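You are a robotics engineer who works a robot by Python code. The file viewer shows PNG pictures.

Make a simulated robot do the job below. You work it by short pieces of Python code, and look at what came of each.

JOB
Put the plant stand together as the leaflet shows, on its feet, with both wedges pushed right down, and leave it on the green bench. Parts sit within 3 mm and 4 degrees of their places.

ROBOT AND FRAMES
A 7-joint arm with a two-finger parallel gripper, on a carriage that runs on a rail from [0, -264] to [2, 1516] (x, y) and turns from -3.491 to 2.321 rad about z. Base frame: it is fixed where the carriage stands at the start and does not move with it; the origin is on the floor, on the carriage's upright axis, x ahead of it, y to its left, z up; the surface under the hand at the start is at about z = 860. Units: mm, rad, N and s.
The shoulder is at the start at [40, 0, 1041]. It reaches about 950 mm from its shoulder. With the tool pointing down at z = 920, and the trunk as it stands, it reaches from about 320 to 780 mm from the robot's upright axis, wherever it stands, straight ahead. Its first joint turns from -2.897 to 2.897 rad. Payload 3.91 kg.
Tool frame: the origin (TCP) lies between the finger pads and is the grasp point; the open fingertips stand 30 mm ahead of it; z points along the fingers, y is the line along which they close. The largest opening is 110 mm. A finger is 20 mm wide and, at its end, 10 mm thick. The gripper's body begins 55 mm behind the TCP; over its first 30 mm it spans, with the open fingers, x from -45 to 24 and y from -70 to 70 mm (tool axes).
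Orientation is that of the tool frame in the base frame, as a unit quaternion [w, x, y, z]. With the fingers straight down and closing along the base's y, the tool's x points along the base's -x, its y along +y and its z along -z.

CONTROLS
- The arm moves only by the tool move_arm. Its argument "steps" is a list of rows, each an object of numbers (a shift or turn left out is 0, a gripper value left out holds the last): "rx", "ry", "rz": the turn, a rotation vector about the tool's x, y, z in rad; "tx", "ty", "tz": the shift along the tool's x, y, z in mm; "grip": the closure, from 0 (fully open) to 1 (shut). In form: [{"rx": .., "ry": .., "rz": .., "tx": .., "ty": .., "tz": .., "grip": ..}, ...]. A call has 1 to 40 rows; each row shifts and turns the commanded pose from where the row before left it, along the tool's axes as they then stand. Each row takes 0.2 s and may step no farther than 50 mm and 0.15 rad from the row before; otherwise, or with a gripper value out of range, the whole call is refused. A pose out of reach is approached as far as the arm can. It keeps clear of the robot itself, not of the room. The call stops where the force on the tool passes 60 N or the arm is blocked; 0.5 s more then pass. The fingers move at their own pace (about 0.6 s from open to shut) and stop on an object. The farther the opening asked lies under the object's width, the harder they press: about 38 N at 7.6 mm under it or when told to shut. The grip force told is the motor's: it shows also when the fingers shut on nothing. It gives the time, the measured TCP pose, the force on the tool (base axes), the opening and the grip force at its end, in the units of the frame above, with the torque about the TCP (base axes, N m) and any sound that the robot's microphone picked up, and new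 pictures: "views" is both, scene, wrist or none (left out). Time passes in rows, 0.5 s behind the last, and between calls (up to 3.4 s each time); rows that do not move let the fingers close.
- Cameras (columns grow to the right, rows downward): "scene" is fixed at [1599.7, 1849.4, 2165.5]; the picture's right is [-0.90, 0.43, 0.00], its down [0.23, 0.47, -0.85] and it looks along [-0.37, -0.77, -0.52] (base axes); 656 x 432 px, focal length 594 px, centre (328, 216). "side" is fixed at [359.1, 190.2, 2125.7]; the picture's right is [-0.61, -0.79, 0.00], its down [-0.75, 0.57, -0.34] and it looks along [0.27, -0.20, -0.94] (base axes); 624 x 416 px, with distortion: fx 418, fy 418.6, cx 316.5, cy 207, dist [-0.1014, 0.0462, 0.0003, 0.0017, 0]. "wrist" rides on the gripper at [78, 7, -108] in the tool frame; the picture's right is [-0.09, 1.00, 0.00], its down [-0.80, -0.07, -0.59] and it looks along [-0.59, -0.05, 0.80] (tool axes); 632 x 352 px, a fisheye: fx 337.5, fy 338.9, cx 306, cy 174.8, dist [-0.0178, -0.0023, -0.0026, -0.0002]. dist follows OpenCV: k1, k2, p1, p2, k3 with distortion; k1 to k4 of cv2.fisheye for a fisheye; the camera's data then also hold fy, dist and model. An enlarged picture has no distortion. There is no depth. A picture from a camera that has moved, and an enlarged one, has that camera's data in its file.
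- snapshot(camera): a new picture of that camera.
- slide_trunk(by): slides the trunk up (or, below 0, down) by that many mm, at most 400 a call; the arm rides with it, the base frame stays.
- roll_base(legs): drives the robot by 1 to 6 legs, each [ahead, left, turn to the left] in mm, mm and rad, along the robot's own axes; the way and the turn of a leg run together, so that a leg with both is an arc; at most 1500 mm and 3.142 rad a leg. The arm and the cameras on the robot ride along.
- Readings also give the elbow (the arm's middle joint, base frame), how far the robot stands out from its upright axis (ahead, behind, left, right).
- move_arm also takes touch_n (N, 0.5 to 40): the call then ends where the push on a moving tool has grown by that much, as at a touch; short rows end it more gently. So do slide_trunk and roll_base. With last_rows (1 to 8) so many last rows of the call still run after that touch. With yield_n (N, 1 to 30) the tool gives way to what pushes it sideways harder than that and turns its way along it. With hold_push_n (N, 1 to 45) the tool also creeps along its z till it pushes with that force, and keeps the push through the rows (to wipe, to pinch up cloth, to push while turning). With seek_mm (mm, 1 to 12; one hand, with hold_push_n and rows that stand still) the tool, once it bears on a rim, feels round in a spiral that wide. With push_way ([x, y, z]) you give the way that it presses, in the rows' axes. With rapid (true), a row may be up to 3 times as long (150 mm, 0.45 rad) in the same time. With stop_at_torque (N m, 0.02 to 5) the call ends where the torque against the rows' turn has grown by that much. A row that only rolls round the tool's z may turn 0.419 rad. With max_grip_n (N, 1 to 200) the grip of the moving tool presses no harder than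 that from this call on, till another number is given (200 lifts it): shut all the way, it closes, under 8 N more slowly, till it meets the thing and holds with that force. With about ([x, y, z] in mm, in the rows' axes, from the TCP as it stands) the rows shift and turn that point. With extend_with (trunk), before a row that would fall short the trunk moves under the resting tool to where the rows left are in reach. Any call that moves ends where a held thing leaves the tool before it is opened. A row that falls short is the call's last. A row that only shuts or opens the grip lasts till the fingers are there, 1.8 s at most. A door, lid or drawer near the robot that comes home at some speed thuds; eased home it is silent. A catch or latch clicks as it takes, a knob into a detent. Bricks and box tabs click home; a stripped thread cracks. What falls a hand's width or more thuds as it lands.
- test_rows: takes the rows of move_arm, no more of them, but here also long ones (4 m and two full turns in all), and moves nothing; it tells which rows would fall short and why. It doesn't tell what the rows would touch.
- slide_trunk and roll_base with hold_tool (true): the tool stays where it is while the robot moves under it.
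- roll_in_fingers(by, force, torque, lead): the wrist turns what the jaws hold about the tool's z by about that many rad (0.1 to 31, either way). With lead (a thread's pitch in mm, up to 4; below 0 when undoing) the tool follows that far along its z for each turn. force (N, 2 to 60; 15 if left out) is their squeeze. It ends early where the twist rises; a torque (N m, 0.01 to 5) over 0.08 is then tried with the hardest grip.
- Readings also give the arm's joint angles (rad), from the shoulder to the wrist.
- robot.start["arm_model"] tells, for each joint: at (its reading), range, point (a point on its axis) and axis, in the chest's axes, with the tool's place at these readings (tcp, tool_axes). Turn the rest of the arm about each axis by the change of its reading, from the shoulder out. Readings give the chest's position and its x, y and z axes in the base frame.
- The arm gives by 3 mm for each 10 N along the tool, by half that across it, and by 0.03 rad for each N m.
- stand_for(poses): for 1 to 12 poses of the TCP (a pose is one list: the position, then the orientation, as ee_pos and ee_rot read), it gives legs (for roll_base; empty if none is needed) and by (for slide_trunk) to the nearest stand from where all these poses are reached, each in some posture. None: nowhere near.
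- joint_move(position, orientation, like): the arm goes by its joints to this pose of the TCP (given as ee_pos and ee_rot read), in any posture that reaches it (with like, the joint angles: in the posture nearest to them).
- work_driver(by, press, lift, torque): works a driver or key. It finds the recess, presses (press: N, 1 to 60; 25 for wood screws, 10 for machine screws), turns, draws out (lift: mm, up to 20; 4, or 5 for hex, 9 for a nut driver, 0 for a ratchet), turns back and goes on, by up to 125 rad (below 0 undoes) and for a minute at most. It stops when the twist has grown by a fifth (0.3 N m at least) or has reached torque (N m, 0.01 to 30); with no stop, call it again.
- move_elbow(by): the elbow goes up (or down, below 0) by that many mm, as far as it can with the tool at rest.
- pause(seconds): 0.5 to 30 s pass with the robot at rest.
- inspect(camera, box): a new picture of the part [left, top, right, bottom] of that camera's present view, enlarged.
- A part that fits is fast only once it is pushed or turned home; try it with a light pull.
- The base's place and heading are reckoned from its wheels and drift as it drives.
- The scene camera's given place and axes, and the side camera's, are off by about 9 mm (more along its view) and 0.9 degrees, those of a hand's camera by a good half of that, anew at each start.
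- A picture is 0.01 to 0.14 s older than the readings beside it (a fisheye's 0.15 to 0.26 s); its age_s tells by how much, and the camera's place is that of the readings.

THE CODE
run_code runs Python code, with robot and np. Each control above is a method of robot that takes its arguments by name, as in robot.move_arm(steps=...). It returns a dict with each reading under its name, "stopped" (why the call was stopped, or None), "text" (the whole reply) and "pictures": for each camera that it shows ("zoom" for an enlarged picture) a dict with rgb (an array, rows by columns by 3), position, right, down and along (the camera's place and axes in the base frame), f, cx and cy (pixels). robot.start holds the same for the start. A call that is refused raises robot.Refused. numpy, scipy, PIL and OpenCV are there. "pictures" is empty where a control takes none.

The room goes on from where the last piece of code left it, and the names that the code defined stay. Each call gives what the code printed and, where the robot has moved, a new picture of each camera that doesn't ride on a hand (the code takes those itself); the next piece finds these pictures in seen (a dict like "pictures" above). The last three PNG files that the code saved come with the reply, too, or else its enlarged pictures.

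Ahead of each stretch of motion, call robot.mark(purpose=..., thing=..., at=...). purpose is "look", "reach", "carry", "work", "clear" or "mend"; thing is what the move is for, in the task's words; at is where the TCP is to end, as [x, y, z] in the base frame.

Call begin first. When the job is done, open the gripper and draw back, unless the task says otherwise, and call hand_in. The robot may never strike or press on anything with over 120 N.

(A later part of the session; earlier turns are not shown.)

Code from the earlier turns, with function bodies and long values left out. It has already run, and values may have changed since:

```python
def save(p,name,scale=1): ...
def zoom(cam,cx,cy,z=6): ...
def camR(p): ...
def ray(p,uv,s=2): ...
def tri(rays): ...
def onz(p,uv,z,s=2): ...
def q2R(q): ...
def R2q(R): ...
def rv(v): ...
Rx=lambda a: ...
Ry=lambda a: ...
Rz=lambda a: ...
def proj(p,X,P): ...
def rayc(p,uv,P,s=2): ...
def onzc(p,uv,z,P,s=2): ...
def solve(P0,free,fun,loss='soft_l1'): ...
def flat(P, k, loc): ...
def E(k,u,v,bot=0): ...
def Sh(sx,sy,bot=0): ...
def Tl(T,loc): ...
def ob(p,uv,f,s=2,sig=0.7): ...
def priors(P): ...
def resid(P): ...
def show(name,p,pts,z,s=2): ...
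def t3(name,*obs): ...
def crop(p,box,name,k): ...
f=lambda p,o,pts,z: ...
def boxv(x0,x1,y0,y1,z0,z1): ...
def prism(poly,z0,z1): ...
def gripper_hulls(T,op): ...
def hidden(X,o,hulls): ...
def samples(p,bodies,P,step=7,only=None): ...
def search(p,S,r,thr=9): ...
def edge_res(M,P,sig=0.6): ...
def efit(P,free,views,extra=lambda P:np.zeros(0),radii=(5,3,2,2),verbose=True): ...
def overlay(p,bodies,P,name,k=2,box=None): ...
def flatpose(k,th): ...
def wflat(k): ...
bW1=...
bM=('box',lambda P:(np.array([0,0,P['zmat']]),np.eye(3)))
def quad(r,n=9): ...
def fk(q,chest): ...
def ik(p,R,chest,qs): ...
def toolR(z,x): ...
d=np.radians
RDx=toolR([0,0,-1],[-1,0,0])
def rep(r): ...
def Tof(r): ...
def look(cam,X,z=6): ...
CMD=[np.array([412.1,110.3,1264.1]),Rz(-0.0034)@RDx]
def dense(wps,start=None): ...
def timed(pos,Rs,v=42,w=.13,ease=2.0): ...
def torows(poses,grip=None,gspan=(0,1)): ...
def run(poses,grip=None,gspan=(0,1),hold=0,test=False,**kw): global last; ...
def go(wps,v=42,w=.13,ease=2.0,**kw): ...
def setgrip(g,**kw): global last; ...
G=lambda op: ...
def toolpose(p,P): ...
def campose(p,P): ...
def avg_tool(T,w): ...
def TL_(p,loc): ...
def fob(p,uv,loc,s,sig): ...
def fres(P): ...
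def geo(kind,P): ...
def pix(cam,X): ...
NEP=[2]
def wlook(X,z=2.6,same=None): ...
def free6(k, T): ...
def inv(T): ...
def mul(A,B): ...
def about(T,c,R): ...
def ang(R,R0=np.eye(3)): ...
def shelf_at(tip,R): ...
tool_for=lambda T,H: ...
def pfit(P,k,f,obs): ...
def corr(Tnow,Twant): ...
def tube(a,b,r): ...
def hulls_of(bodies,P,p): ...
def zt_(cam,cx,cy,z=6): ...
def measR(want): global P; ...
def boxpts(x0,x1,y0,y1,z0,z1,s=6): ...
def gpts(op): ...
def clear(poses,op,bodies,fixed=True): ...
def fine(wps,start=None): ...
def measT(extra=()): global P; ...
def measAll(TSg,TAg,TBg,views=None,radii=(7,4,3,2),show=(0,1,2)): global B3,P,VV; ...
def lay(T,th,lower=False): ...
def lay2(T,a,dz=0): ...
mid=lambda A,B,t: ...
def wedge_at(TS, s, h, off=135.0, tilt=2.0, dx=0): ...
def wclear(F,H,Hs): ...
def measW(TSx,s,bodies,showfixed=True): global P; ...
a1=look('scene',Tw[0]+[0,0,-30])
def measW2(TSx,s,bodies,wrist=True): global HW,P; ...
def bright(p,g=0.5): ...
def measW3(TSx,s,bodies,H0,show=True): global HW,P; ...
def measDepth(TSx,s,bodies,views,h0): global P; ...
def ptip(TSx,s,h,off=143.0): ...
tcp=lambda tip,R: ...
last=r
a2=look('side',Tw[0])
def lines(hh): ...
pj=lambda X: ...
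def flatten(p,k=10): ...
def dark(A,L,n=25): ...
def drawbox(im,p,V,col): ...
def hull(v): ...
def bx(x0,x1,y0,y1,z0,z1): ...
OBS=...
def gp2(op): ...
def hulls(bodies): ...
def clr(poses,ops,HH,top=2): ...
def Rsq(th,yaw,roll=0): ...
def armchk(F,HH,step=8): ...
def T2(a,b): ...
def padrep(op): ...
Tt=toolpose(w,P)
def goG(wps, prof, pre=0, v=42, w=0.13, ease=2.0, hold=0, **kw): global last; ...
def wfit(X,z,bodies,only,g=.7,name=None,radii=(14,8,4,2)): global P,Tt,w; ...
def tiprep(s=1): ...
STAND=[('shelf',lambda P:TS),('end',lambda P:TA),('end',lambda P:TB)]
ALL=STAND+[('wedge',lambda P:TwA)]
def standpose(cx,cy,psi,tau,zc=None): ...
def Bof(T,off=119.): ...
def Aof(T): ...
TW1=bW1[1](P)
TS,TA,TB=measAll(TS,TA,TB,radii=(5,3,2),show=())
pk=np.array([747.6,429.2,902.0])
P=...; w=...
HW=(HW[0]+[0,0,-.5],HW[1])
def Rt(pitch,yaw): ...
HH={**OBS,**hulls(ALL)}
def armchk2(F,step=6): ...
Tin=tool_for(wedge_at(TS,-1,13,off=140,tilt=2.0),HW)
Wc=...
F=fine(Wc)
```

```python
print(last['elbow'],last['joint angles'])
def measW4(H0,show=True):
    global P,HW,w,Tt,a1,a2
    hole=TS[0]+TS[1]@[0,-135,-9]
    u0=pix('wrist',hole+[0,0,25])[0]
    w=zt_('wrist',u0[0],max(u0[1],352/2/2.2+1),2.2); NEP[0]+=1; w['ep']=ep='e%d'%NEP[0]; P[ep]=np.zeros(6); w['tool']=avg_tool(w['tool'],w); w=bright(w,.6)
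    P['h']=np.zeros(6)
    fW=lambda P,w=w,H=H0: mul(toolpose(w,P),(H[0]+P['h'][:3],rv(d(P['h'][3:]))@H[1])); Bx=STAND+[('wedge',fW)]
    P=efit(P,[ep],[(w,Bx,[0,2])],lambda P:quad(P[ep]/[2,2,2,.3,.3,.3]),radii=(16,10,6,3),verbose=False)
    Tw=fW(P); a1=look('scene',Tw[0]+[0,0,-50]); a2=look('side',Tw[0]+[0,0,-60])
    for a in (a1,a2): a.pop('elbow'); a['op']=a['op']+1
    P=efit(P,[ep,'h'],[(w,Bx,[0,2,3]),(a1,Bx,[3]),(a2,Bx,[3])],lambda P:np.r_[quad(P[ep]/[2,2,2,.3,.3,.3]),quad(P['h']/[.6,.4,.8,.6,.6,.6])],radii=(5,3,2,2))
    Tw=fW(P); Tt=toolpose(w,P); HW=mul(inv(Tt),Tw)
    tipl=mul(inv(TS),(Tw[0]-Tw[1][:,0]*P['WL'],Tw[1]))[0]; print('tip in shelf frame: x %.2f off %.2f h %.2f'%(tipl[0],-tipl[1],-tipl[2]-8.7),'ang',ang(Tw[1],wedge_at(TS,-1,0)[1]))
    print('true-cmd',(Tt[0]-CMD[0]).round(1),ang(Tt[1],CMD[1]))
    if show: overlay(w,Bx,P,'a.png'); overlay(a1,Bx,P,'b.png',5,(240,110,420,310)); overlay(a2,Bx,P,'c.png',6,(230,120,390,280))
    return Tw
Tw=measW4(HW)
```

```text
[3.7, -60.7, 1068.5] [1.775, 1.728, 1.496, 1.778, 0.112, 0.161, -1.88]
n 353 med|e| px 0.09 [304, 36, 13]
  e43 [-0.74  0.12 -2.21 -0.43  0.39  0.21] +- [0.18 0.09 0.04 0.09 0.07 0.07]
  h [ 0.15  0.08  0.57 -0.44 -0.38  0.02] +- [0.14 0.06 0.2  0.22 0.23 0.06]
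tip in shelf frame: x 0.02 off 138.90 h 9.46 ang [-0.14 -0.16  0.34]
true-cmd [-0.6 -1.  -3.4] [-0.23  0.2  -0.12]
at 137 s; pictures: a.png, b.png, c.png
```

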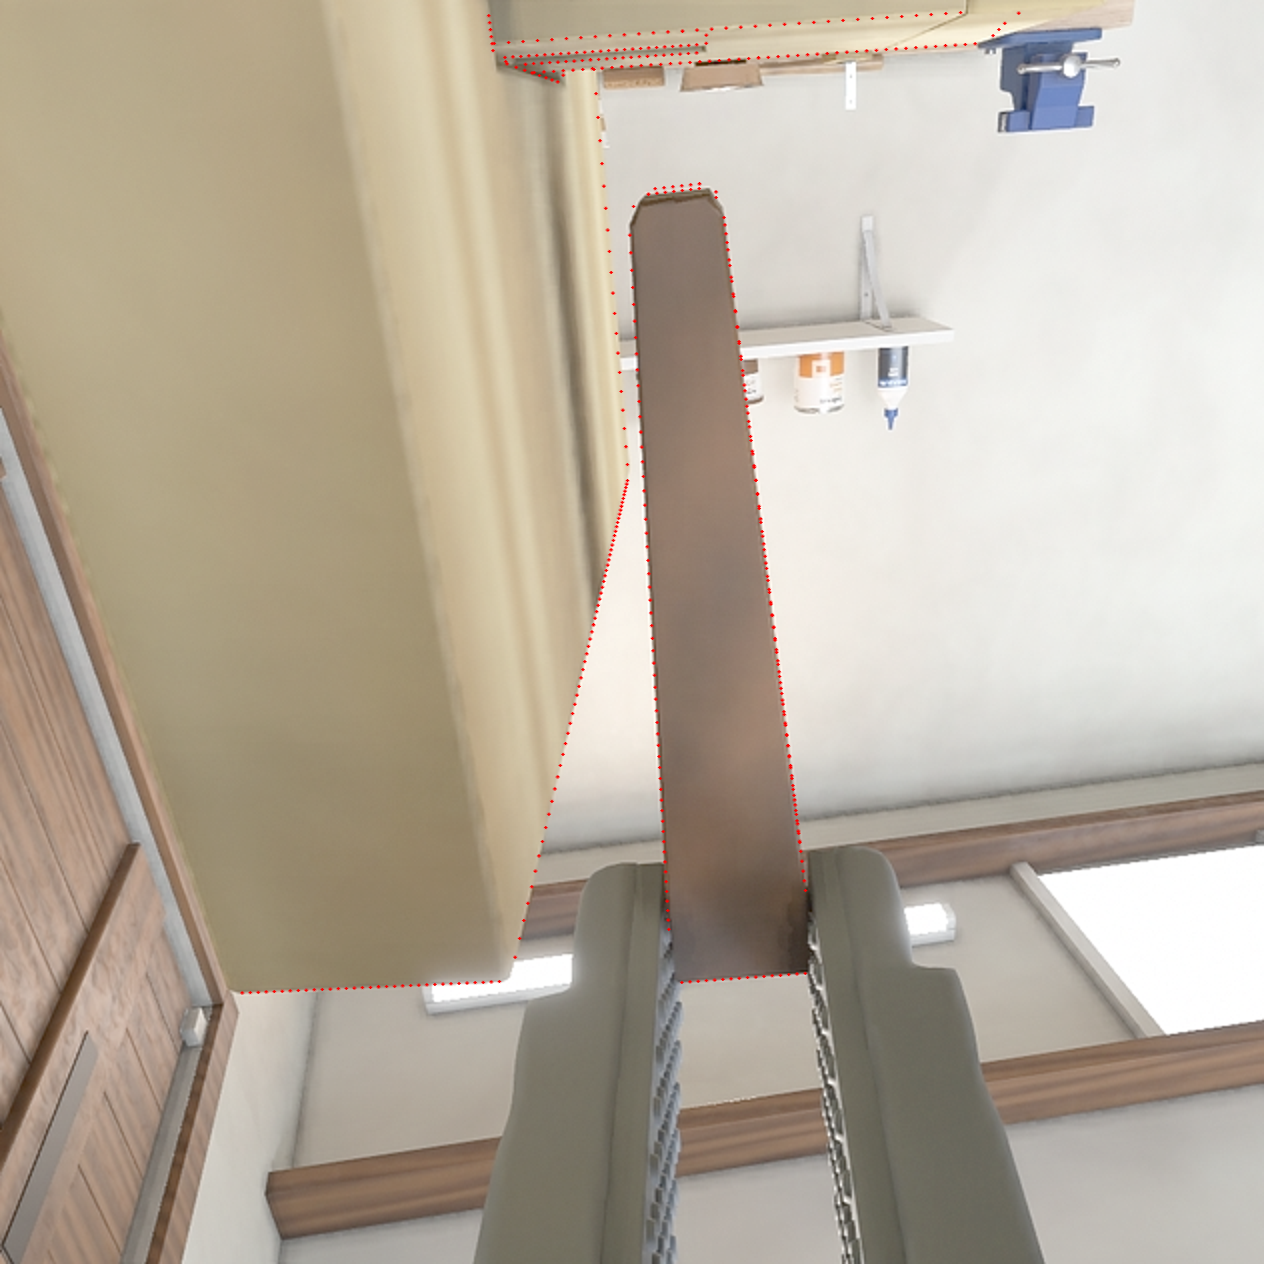

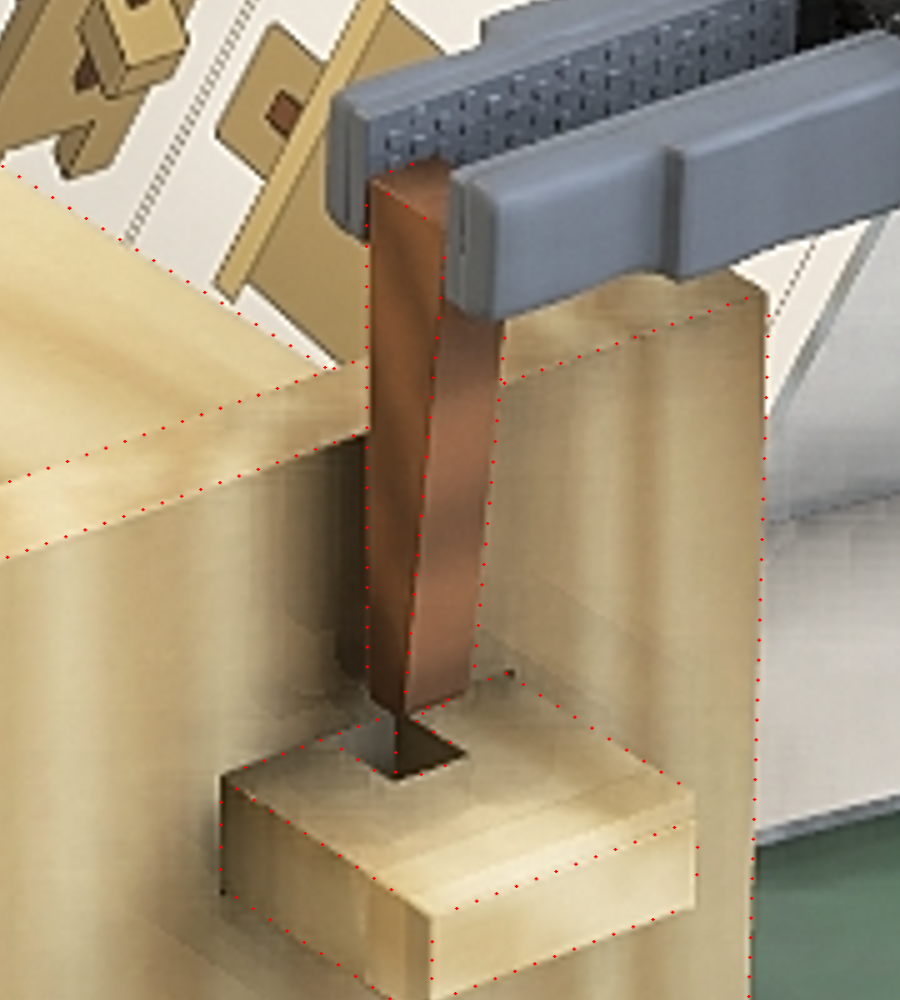

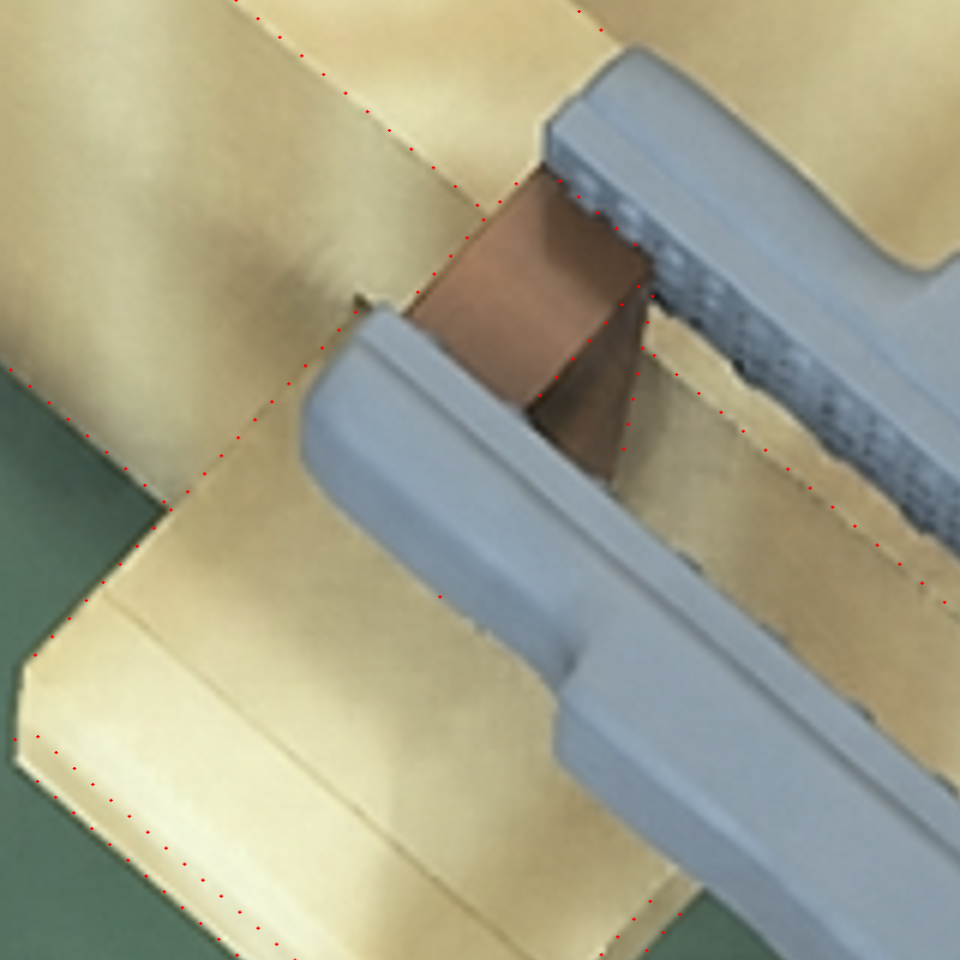

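```python
T1=corr(Tw,wedge_at(TS,-1,5,off=136,tilt=2.3)); T2_=corr(Tw,wedge_at(TS,-1,2,off=135.2,tilt=2.4))
r=go([T1,T2_],v=4,w=.02)
Tw=measW4(HW)
```

```text
t 137.7 stopped: None | pos [565.9, -56.6, 1043.7] rot [0.705, -0.071, 0.704, 0.048] | F [-0.1, -0.7, 1.1] M [-0.01, 0.02, -0.03] | open 16.4 38.0 | q [1.77, 1.735, 1.489, 1.763, 0.101, 0.171, -1.885]
  meas-cmd [ 0.2 -0.7 -0.7] [-0.01  0.03 -0.06] deg
n 294 med|e| px 0.11 [248, 31, 15]
  e44 [-1.15 -0.12 -2.76 -0.11  0.5   0.34] +- [0.31 0.08 0.03 0.07 0.2  0.08]
  h [-0.24 -0.02  0.44 -0.12 -0.55  0.03] +- [0.18 0.06 0.29 0.22 0.27 0.07]
tip in shelf frame: x 0.80 off 135.96 h 2.16 ang [-0.12 -0.3   0.59]
true-cmd [-0.7 -0.8 -3.4] [-0.07  0.5   0.33]
at 138 s; pictures: scene, side, a.png, b.png, c.png
```

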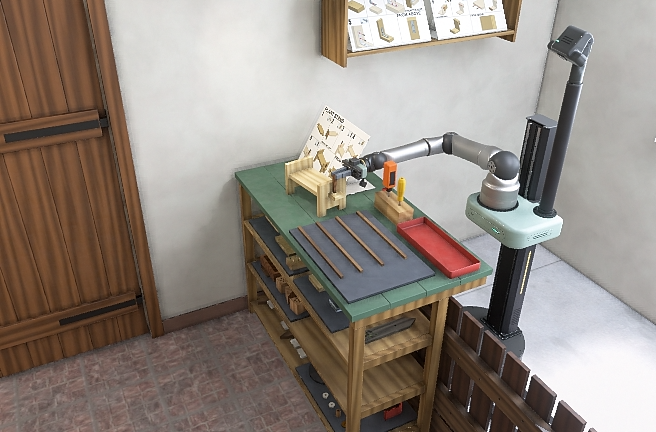

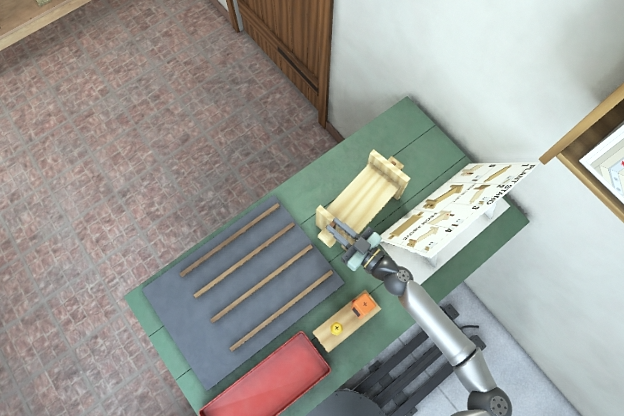

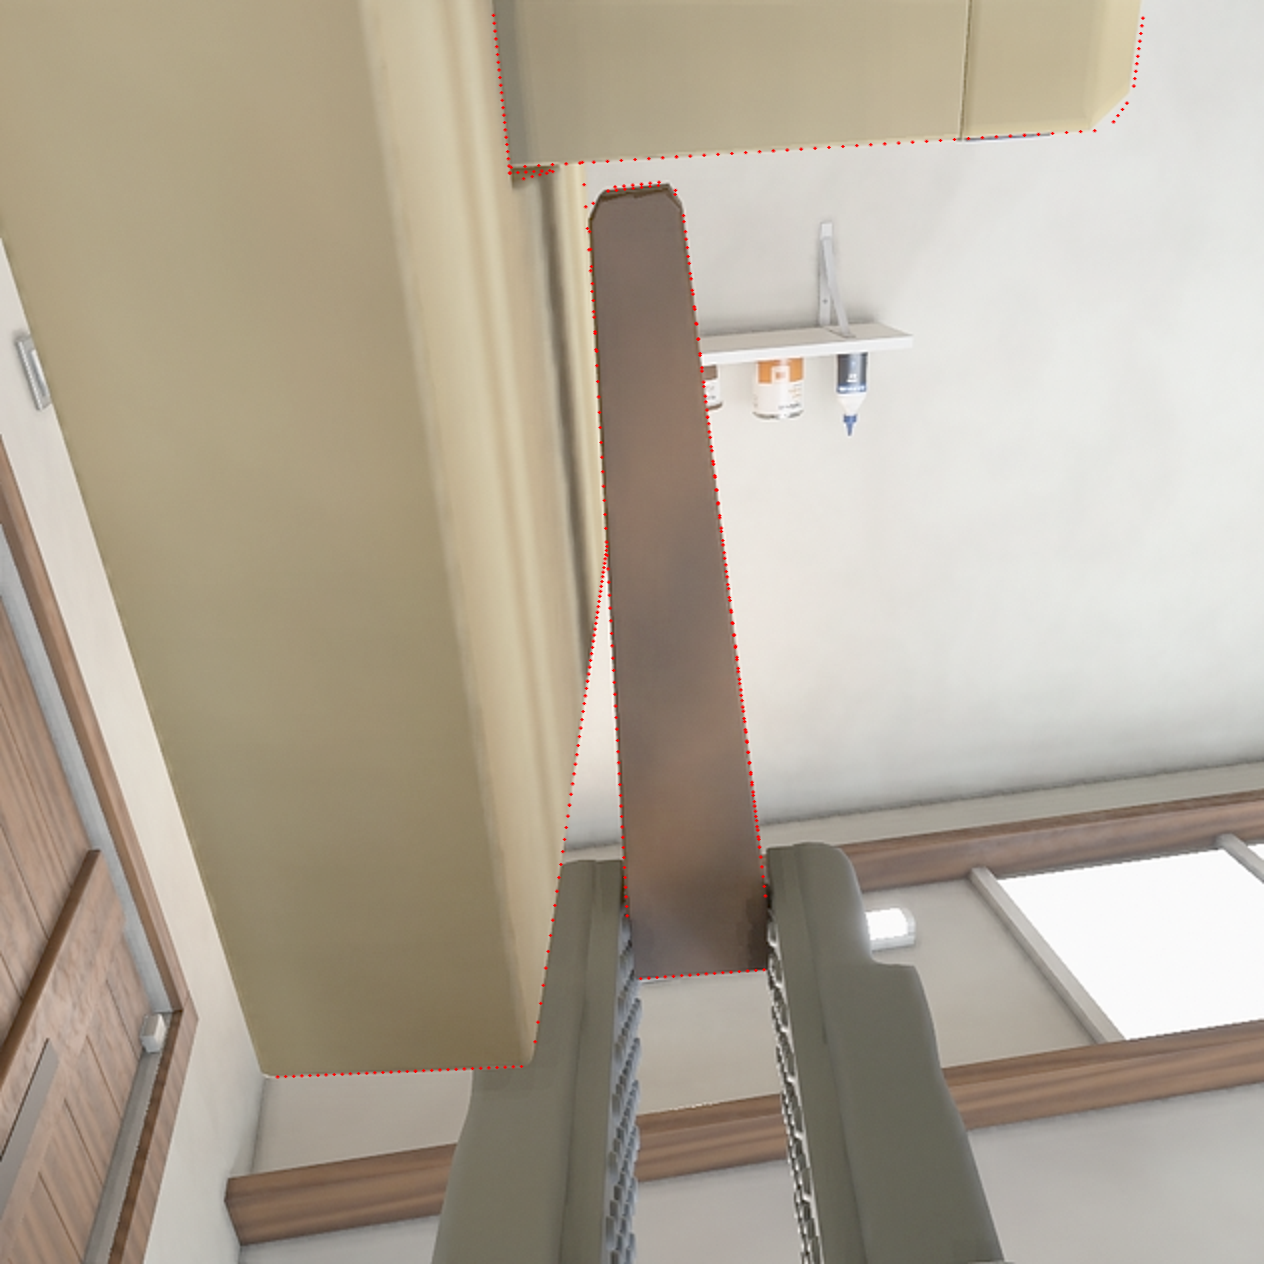

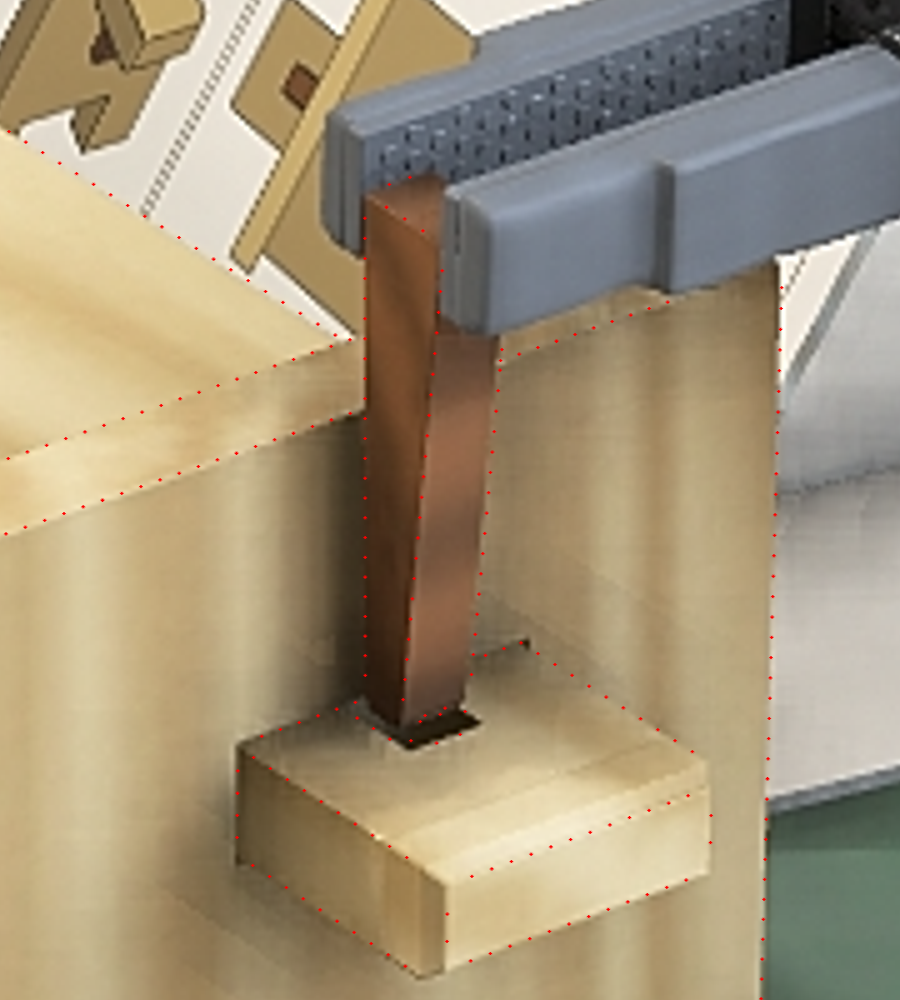

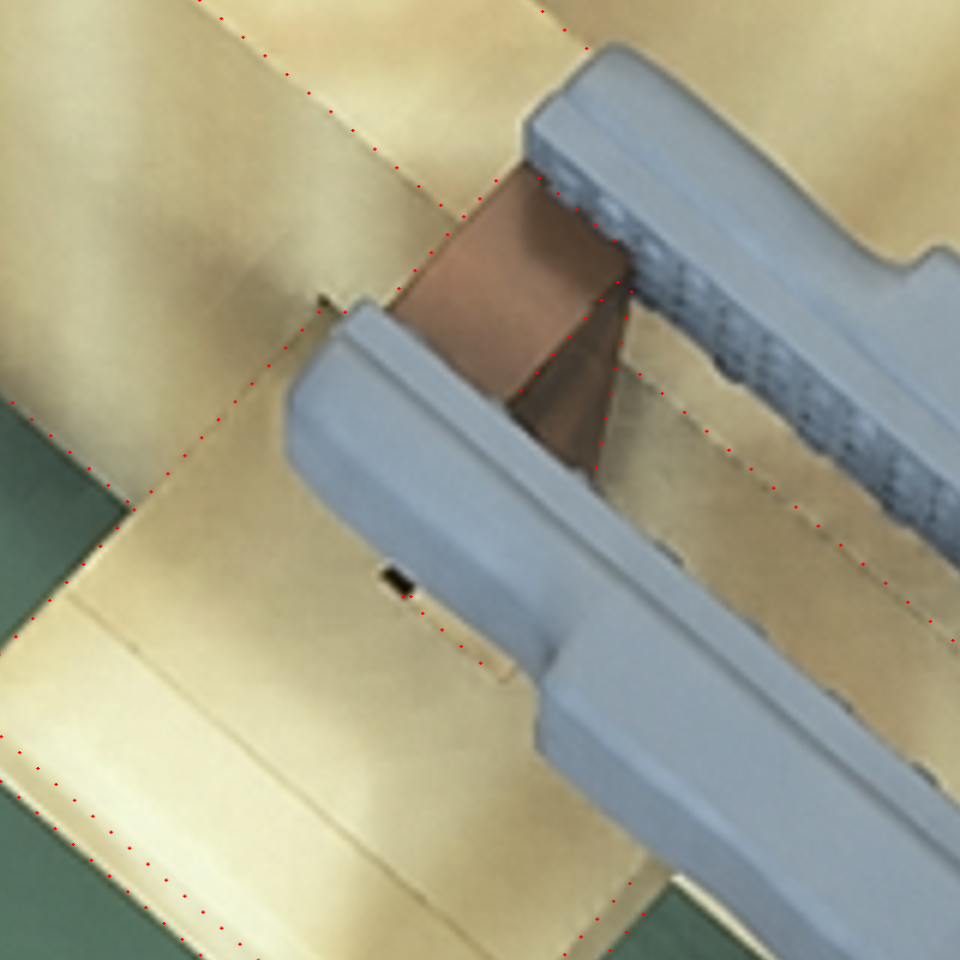

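```python
Ts=[corr(Tw,wedge_at(TS,-1,h,off=o_,tilt=2.4,dx=dx)) for h,o_,dx in ((1,135.4,0.1),(-0.5,135.2,0),(-2.5,135,0),(-5.5,135,0),(-9,134.8,0),(-12.5,134.8,0),(-15,134.8,0))]
r=run(Ts,touch_n=3.5)
Tw=measW4(HW)
```

```text
t 139.4 stopped: None | pos [566.4, -57.3, 1027.4] rot [0.705, -0.069, 0.704, 0.048] | F [-0.6, 0.1, -0.3] M [0.0, 0.02, -0.01] | open 16.4 38.1 | q [1.772, 1.77, 1.48, 1.756, 0.082, 0.169, -1.902]
  meas-cmd [ 1.  -0.8 -0. ] [ 0.43 -0.19  0.36] deg
n 263 med|e| px 0.09 [245, 17, 1]
  e45 [ 2.3  -0.81  0.03 -0.12 -0.16 -0.01] +- [0.36 0.1  0.03 0.07 0.27 0.13]
  h [ 0.25  0.02 -0.49  0.05  0.16 -0.03] +- [0.23 0.07 0.37 0.25 0.52 0.09]
tip in shelf frame: x 4.85 off 133.59 h -11.85 ang [-0.17 -0.79 -0.13]
true-cmd [ 3.7 -1.3 -0.5] [ 0.21 -0.37  0.25]
at 139 s; pictures: scene, side, a.png, b.png, c.png
```

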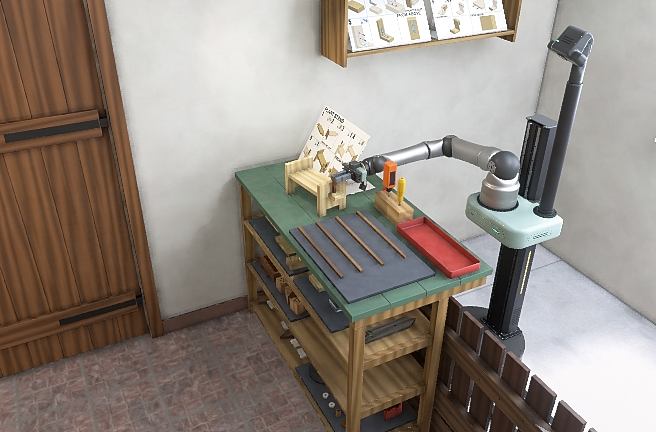

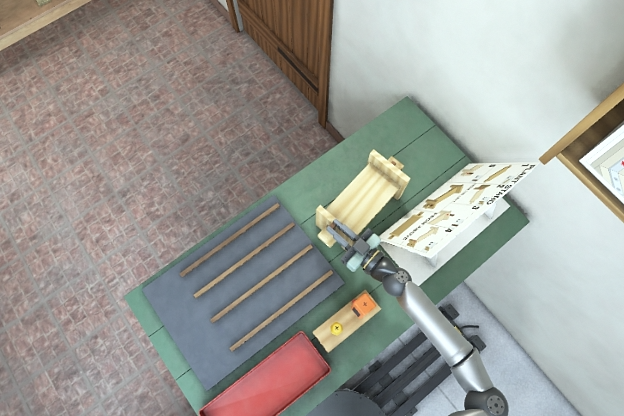

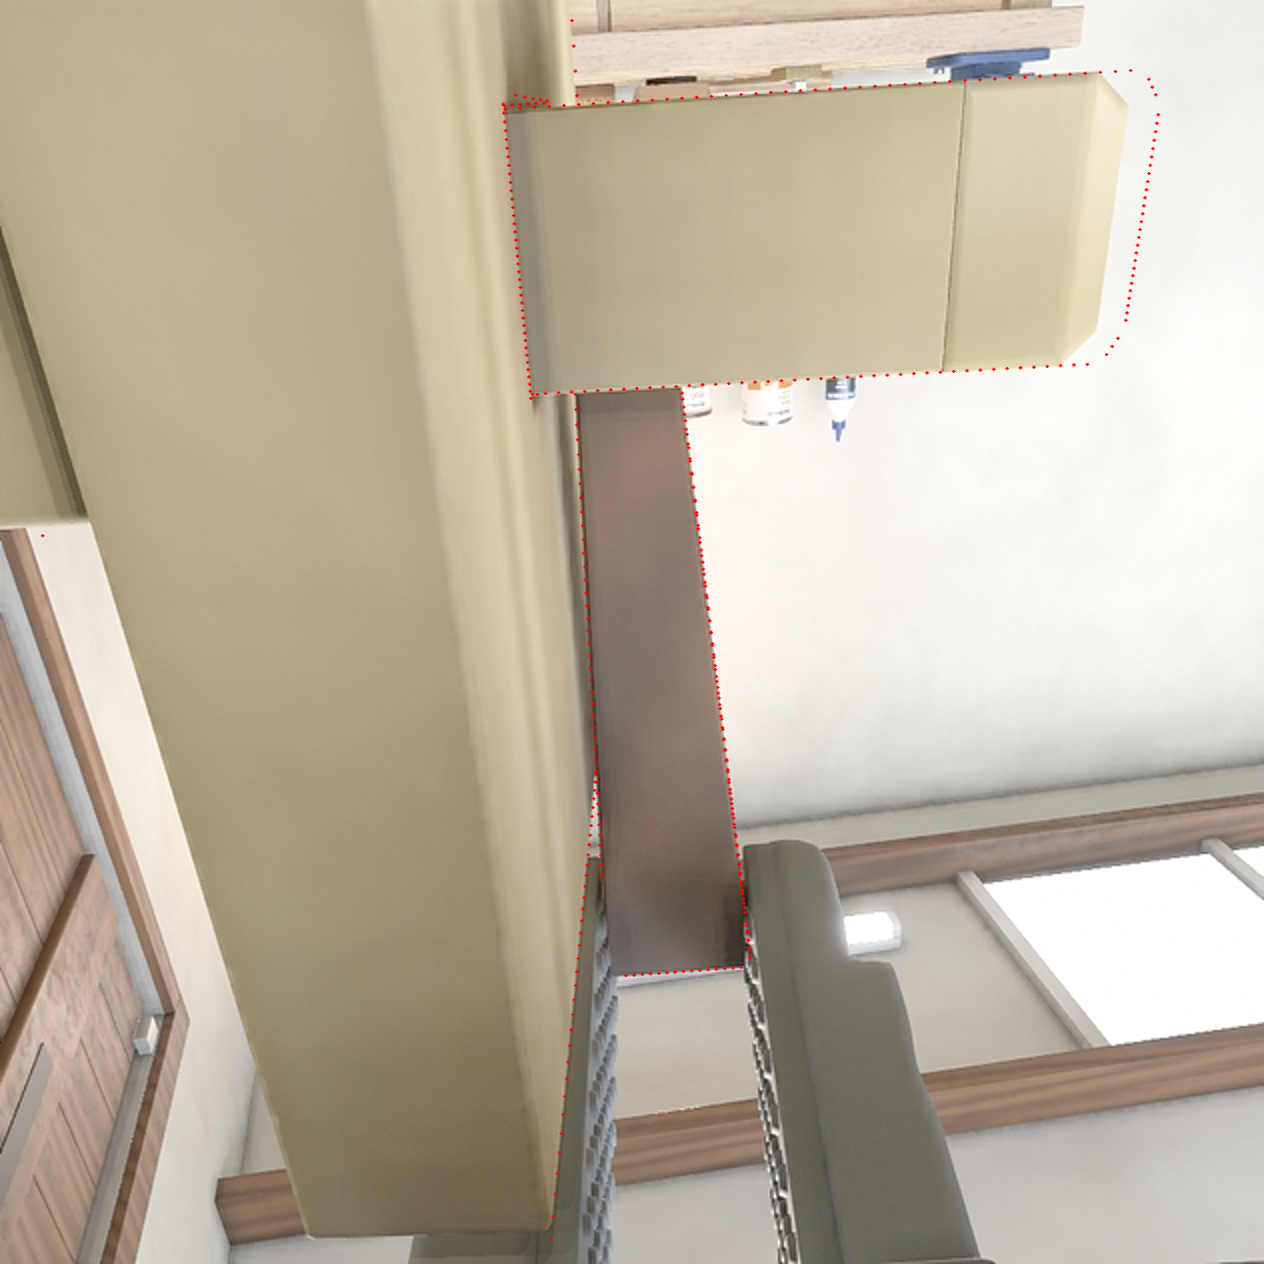

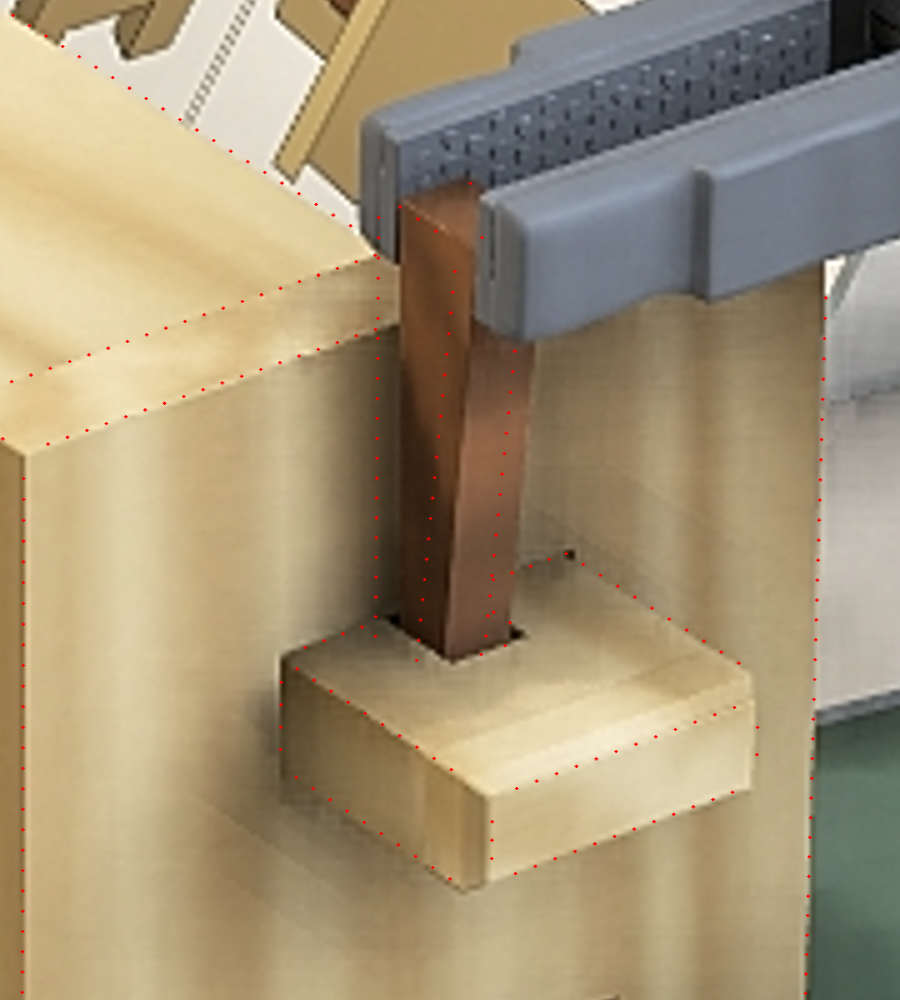

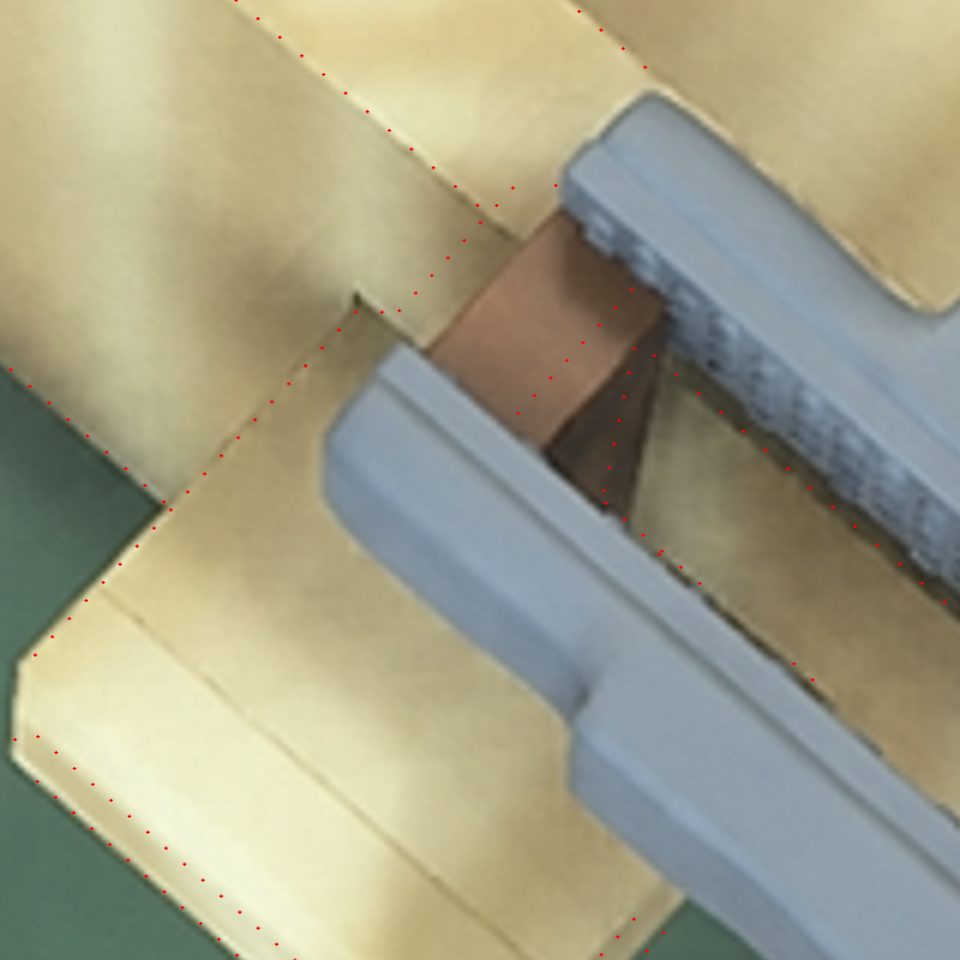

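```python
robot.mark(purpose='clear',thing='second wedge',at=[float(x) for x in np.round(last['ee_pos'])])
r=setgrip(G(26)); print(r['text'][-200:] if 'sound' in r['text'] else 'no sound')
TS,TA,TB=measAll(TS,TA,TB,radii=(5,3,2),show=())
hole=TS[0]+TS[1]@[0,-135,-9]
w=bright(wlook(hole+[0,0,28],2.0),.6); ep=w['ep']; P[ep]=np.array([-1,0,-2.6,-.1,.4,.3])
P=efit(P,[ep],[(w,STAND,[0,2])],lambda P:quad((P[ep]-[-1,0,-2.6,-.1,.4,.3])/[1,1,1,.3,.3,.3]),radii=(12,8,4,2))
Tt=toolpose(w,P)
a1=look('scene',hole+[0,0,0]); a1.pop('elbow')
Tw,Bx=measDepth(TS,-1,STAND,[w],35-80); overlay(w,Bx,P,'a.png')
Tw,Bx=measDepth(TS,-1,STAND,[a1],35-80); overlay(a1,Bx,P,'b.png',5,(240,110,420,320))
```

```text
t 140.0 stopped: None | pos [566.3, -57.4, 1027.6] rot [0.703, -0.072, 0.706, 0.044] | F [0.2, -0.1, -0.1] M [0.05, -0.04, 0.01] | open 26.5 0.1 | q [1.772, 1.765, 1.478, 1.756, 0.08, 0.166, -1.904]
no sound
A in shelf [ -0.3 118.9  -0.3] [-0.15  0.26 -0.04] at [ 634.  -306.4  951.8] feet edge [ 632.5 -297.7  857.4]
B in shelf [  -0.1 -118.9   -0.1] [-0.09  0.18 -0.11] at [593.3 -72.1 951.7] feet edge [591.6 -63.3 857.3]
shelf [ 613.8 -189.1  951.6] [0.03 0.23 9.92] nudges [ 0.2  0.1  0.  -0.   0.  -0.1] [ 0.   0.  -0.   0.   0.  -0.1] [-0.  -0.1 -0.  -0.1  0.1 -0.1]
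n 73 med|e| px 0.1 [73]
  e46 [-0.71 -1.36 -2.56  0.16  0.07  0.34] +- [0.21 0.09 0.06 0.07 0.13 0.13]
head over tenon top 30.68  x -0.21 off 136.50 ang to upright [-3.41 -0.61  0.04]
head over tenon top 30.23  x 0.06 off 136.75 ang to upright [-3.42 -0.44  0.44]
at 140 s; pictures: scene, side, a.png, b.png
```

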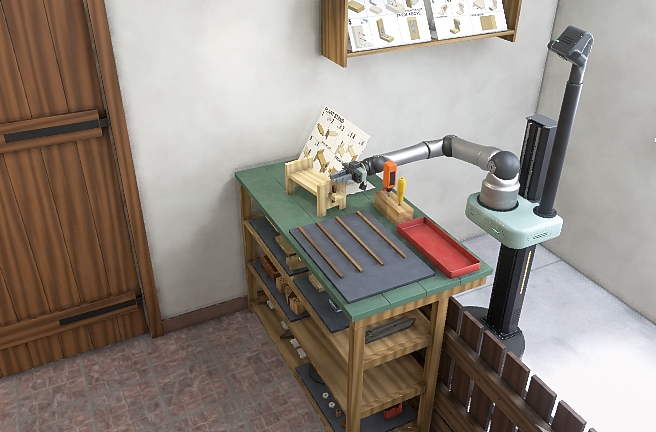

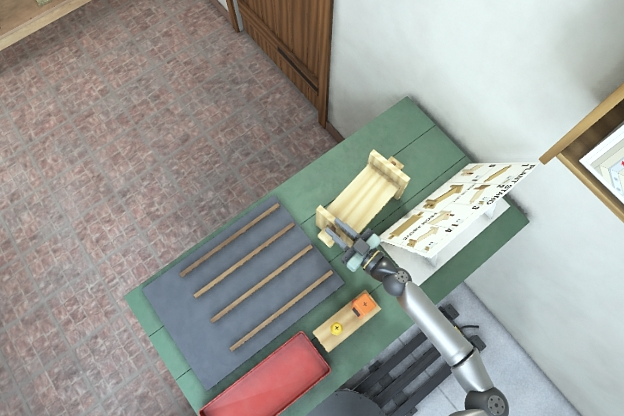

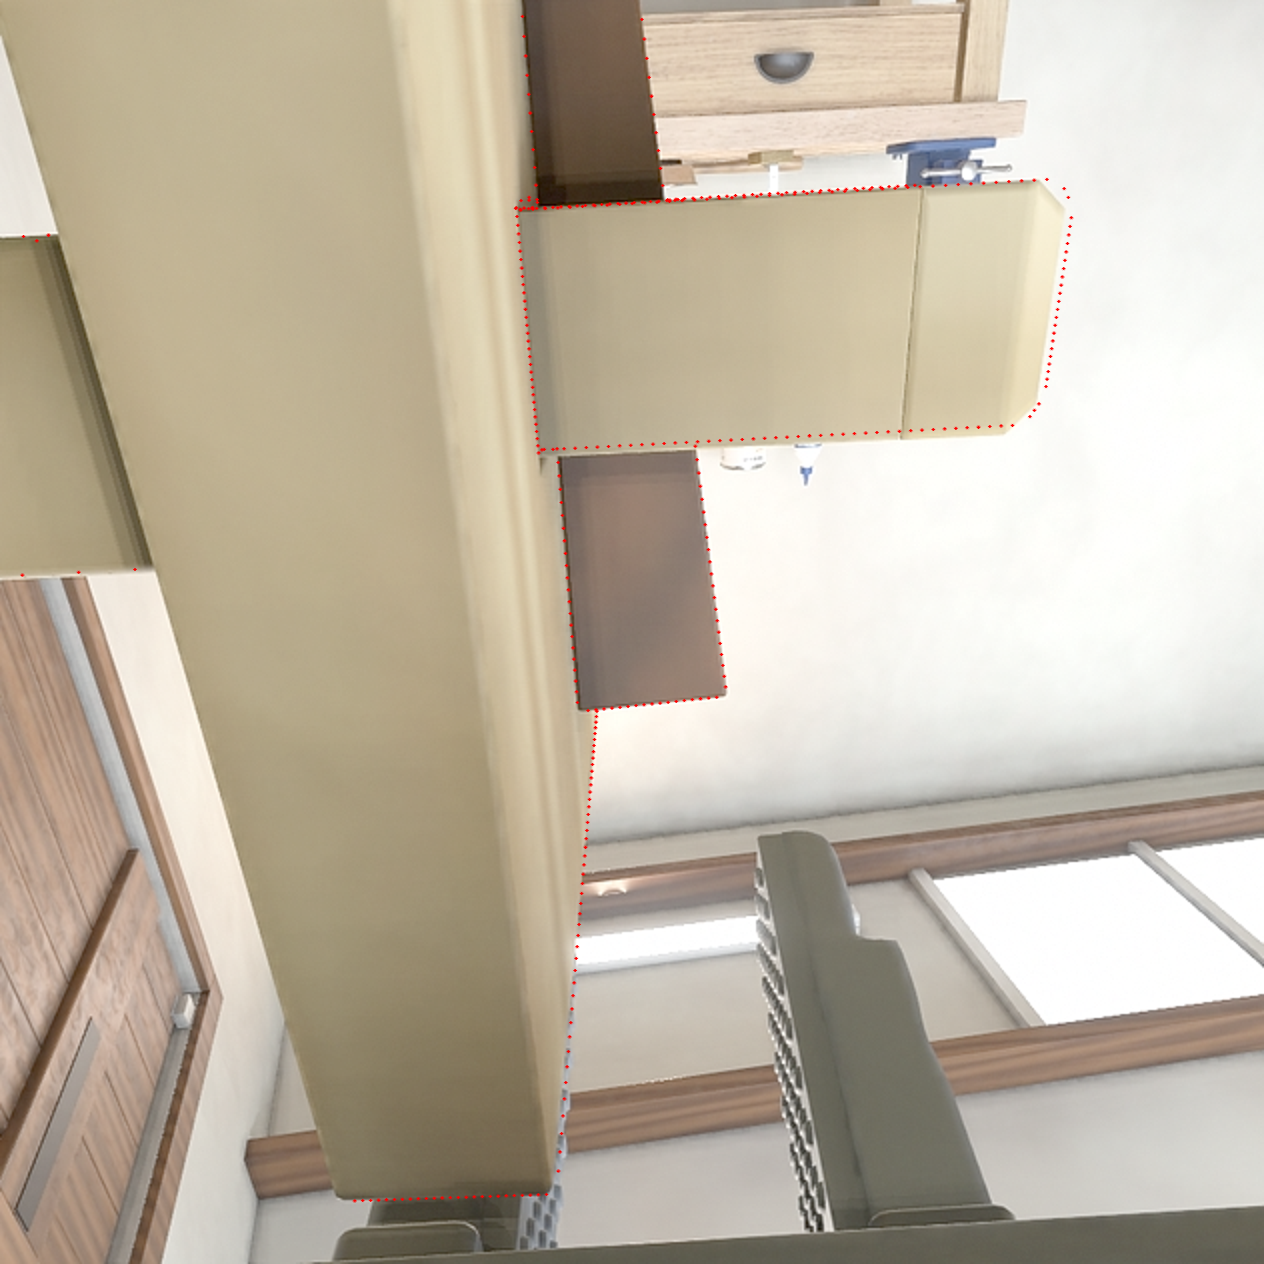

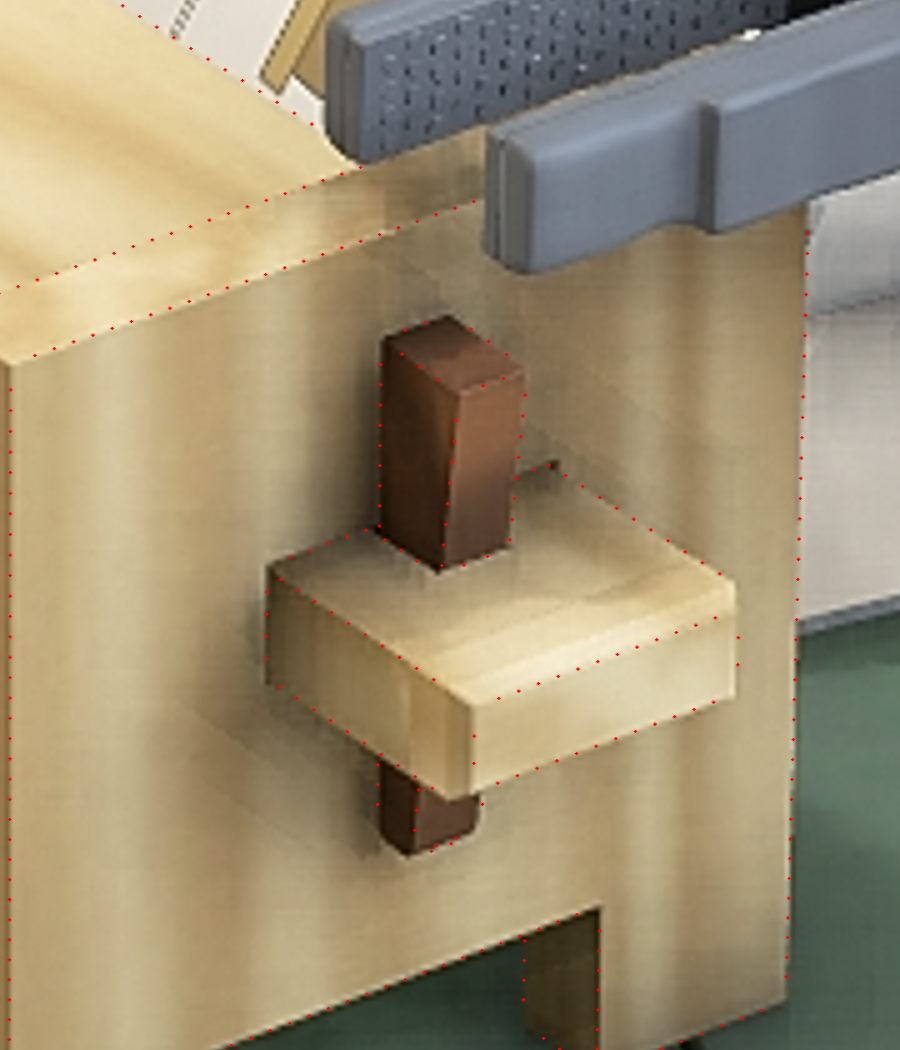

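```python
print({k:np.round(P[k],2) for k in P if np.ndim(P[k])==0})
res=[]
for i in range(3):
    a1=look('scene',hole+[i*3,0,-5+i*3]); a1.pop('elbow')
    fS=free6('d',TS); fB=free6('dL',TB); Bq=[('shelf',fS),('end',lambda P:TA),('end',fB)]
    P=efit(P,['d','dL'],[(a1,Bq,[0,2])],lambda P:np.r_[P['d']/[.3,.3,.3,.05,.05,.05],P['dL']/[.3,.3,.3,.1,.1,.1]],radii=(3,2),verbose=False)
    Tq=fS(P); Tw,Bx=measDepth(Tq,-1,[('shelf',lambda P:Tq),Bq[1],Bq[2]],[a1],30.5-80)
# wrist: direct reading along the wedge
wz=bright(wlook(hole+[0,0,14],3.2,same=w),.6); save(wz,'a.png',2)
```

```text
{'ztop': np.float64(899.35), 'EW': np.float64(139.76), 'NW': np.float64(70.21), 'MW': np.float64(50.97), 'MH': np.float64(18.95), 'Etop': np.float64(55.64), 'Efoot': np.float64(94.21), 'ND': np.float64(28.02), 'ET': np.float64(17.24), 'SW': np.float64(119.81), 'SL': np.float64(219.95), 'ST': np.float64(17.24), 'TW': np.float64(50.07), 'TL': np.float64(62.08), 'CH': np.float64(1.9), 'HW': np.float64(13.24), 'H0': np.float64(15.22), 'H1': np.float64(32.19), 'WH': np.float64(17.67), 'WT': np.float64(8.06), 'WL': np.float64(79.88), 'WZ': np.float64(12.08), 'zmat': np.float64(869.36)}
head over tenon top 30.17  x 0.03 off 136.70 ang to upright [-3.42 -0.41  0.43]
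head over tenon top 30.18  x 0.03 off 136.67 ang to upright [-3.48 -0.43  0.41]
head over tenon top 30.20  x 0.02 off 136.72 ang to upright [-3.44 -0.44  0.4 ]
at 140 s; pictures: a.png
```

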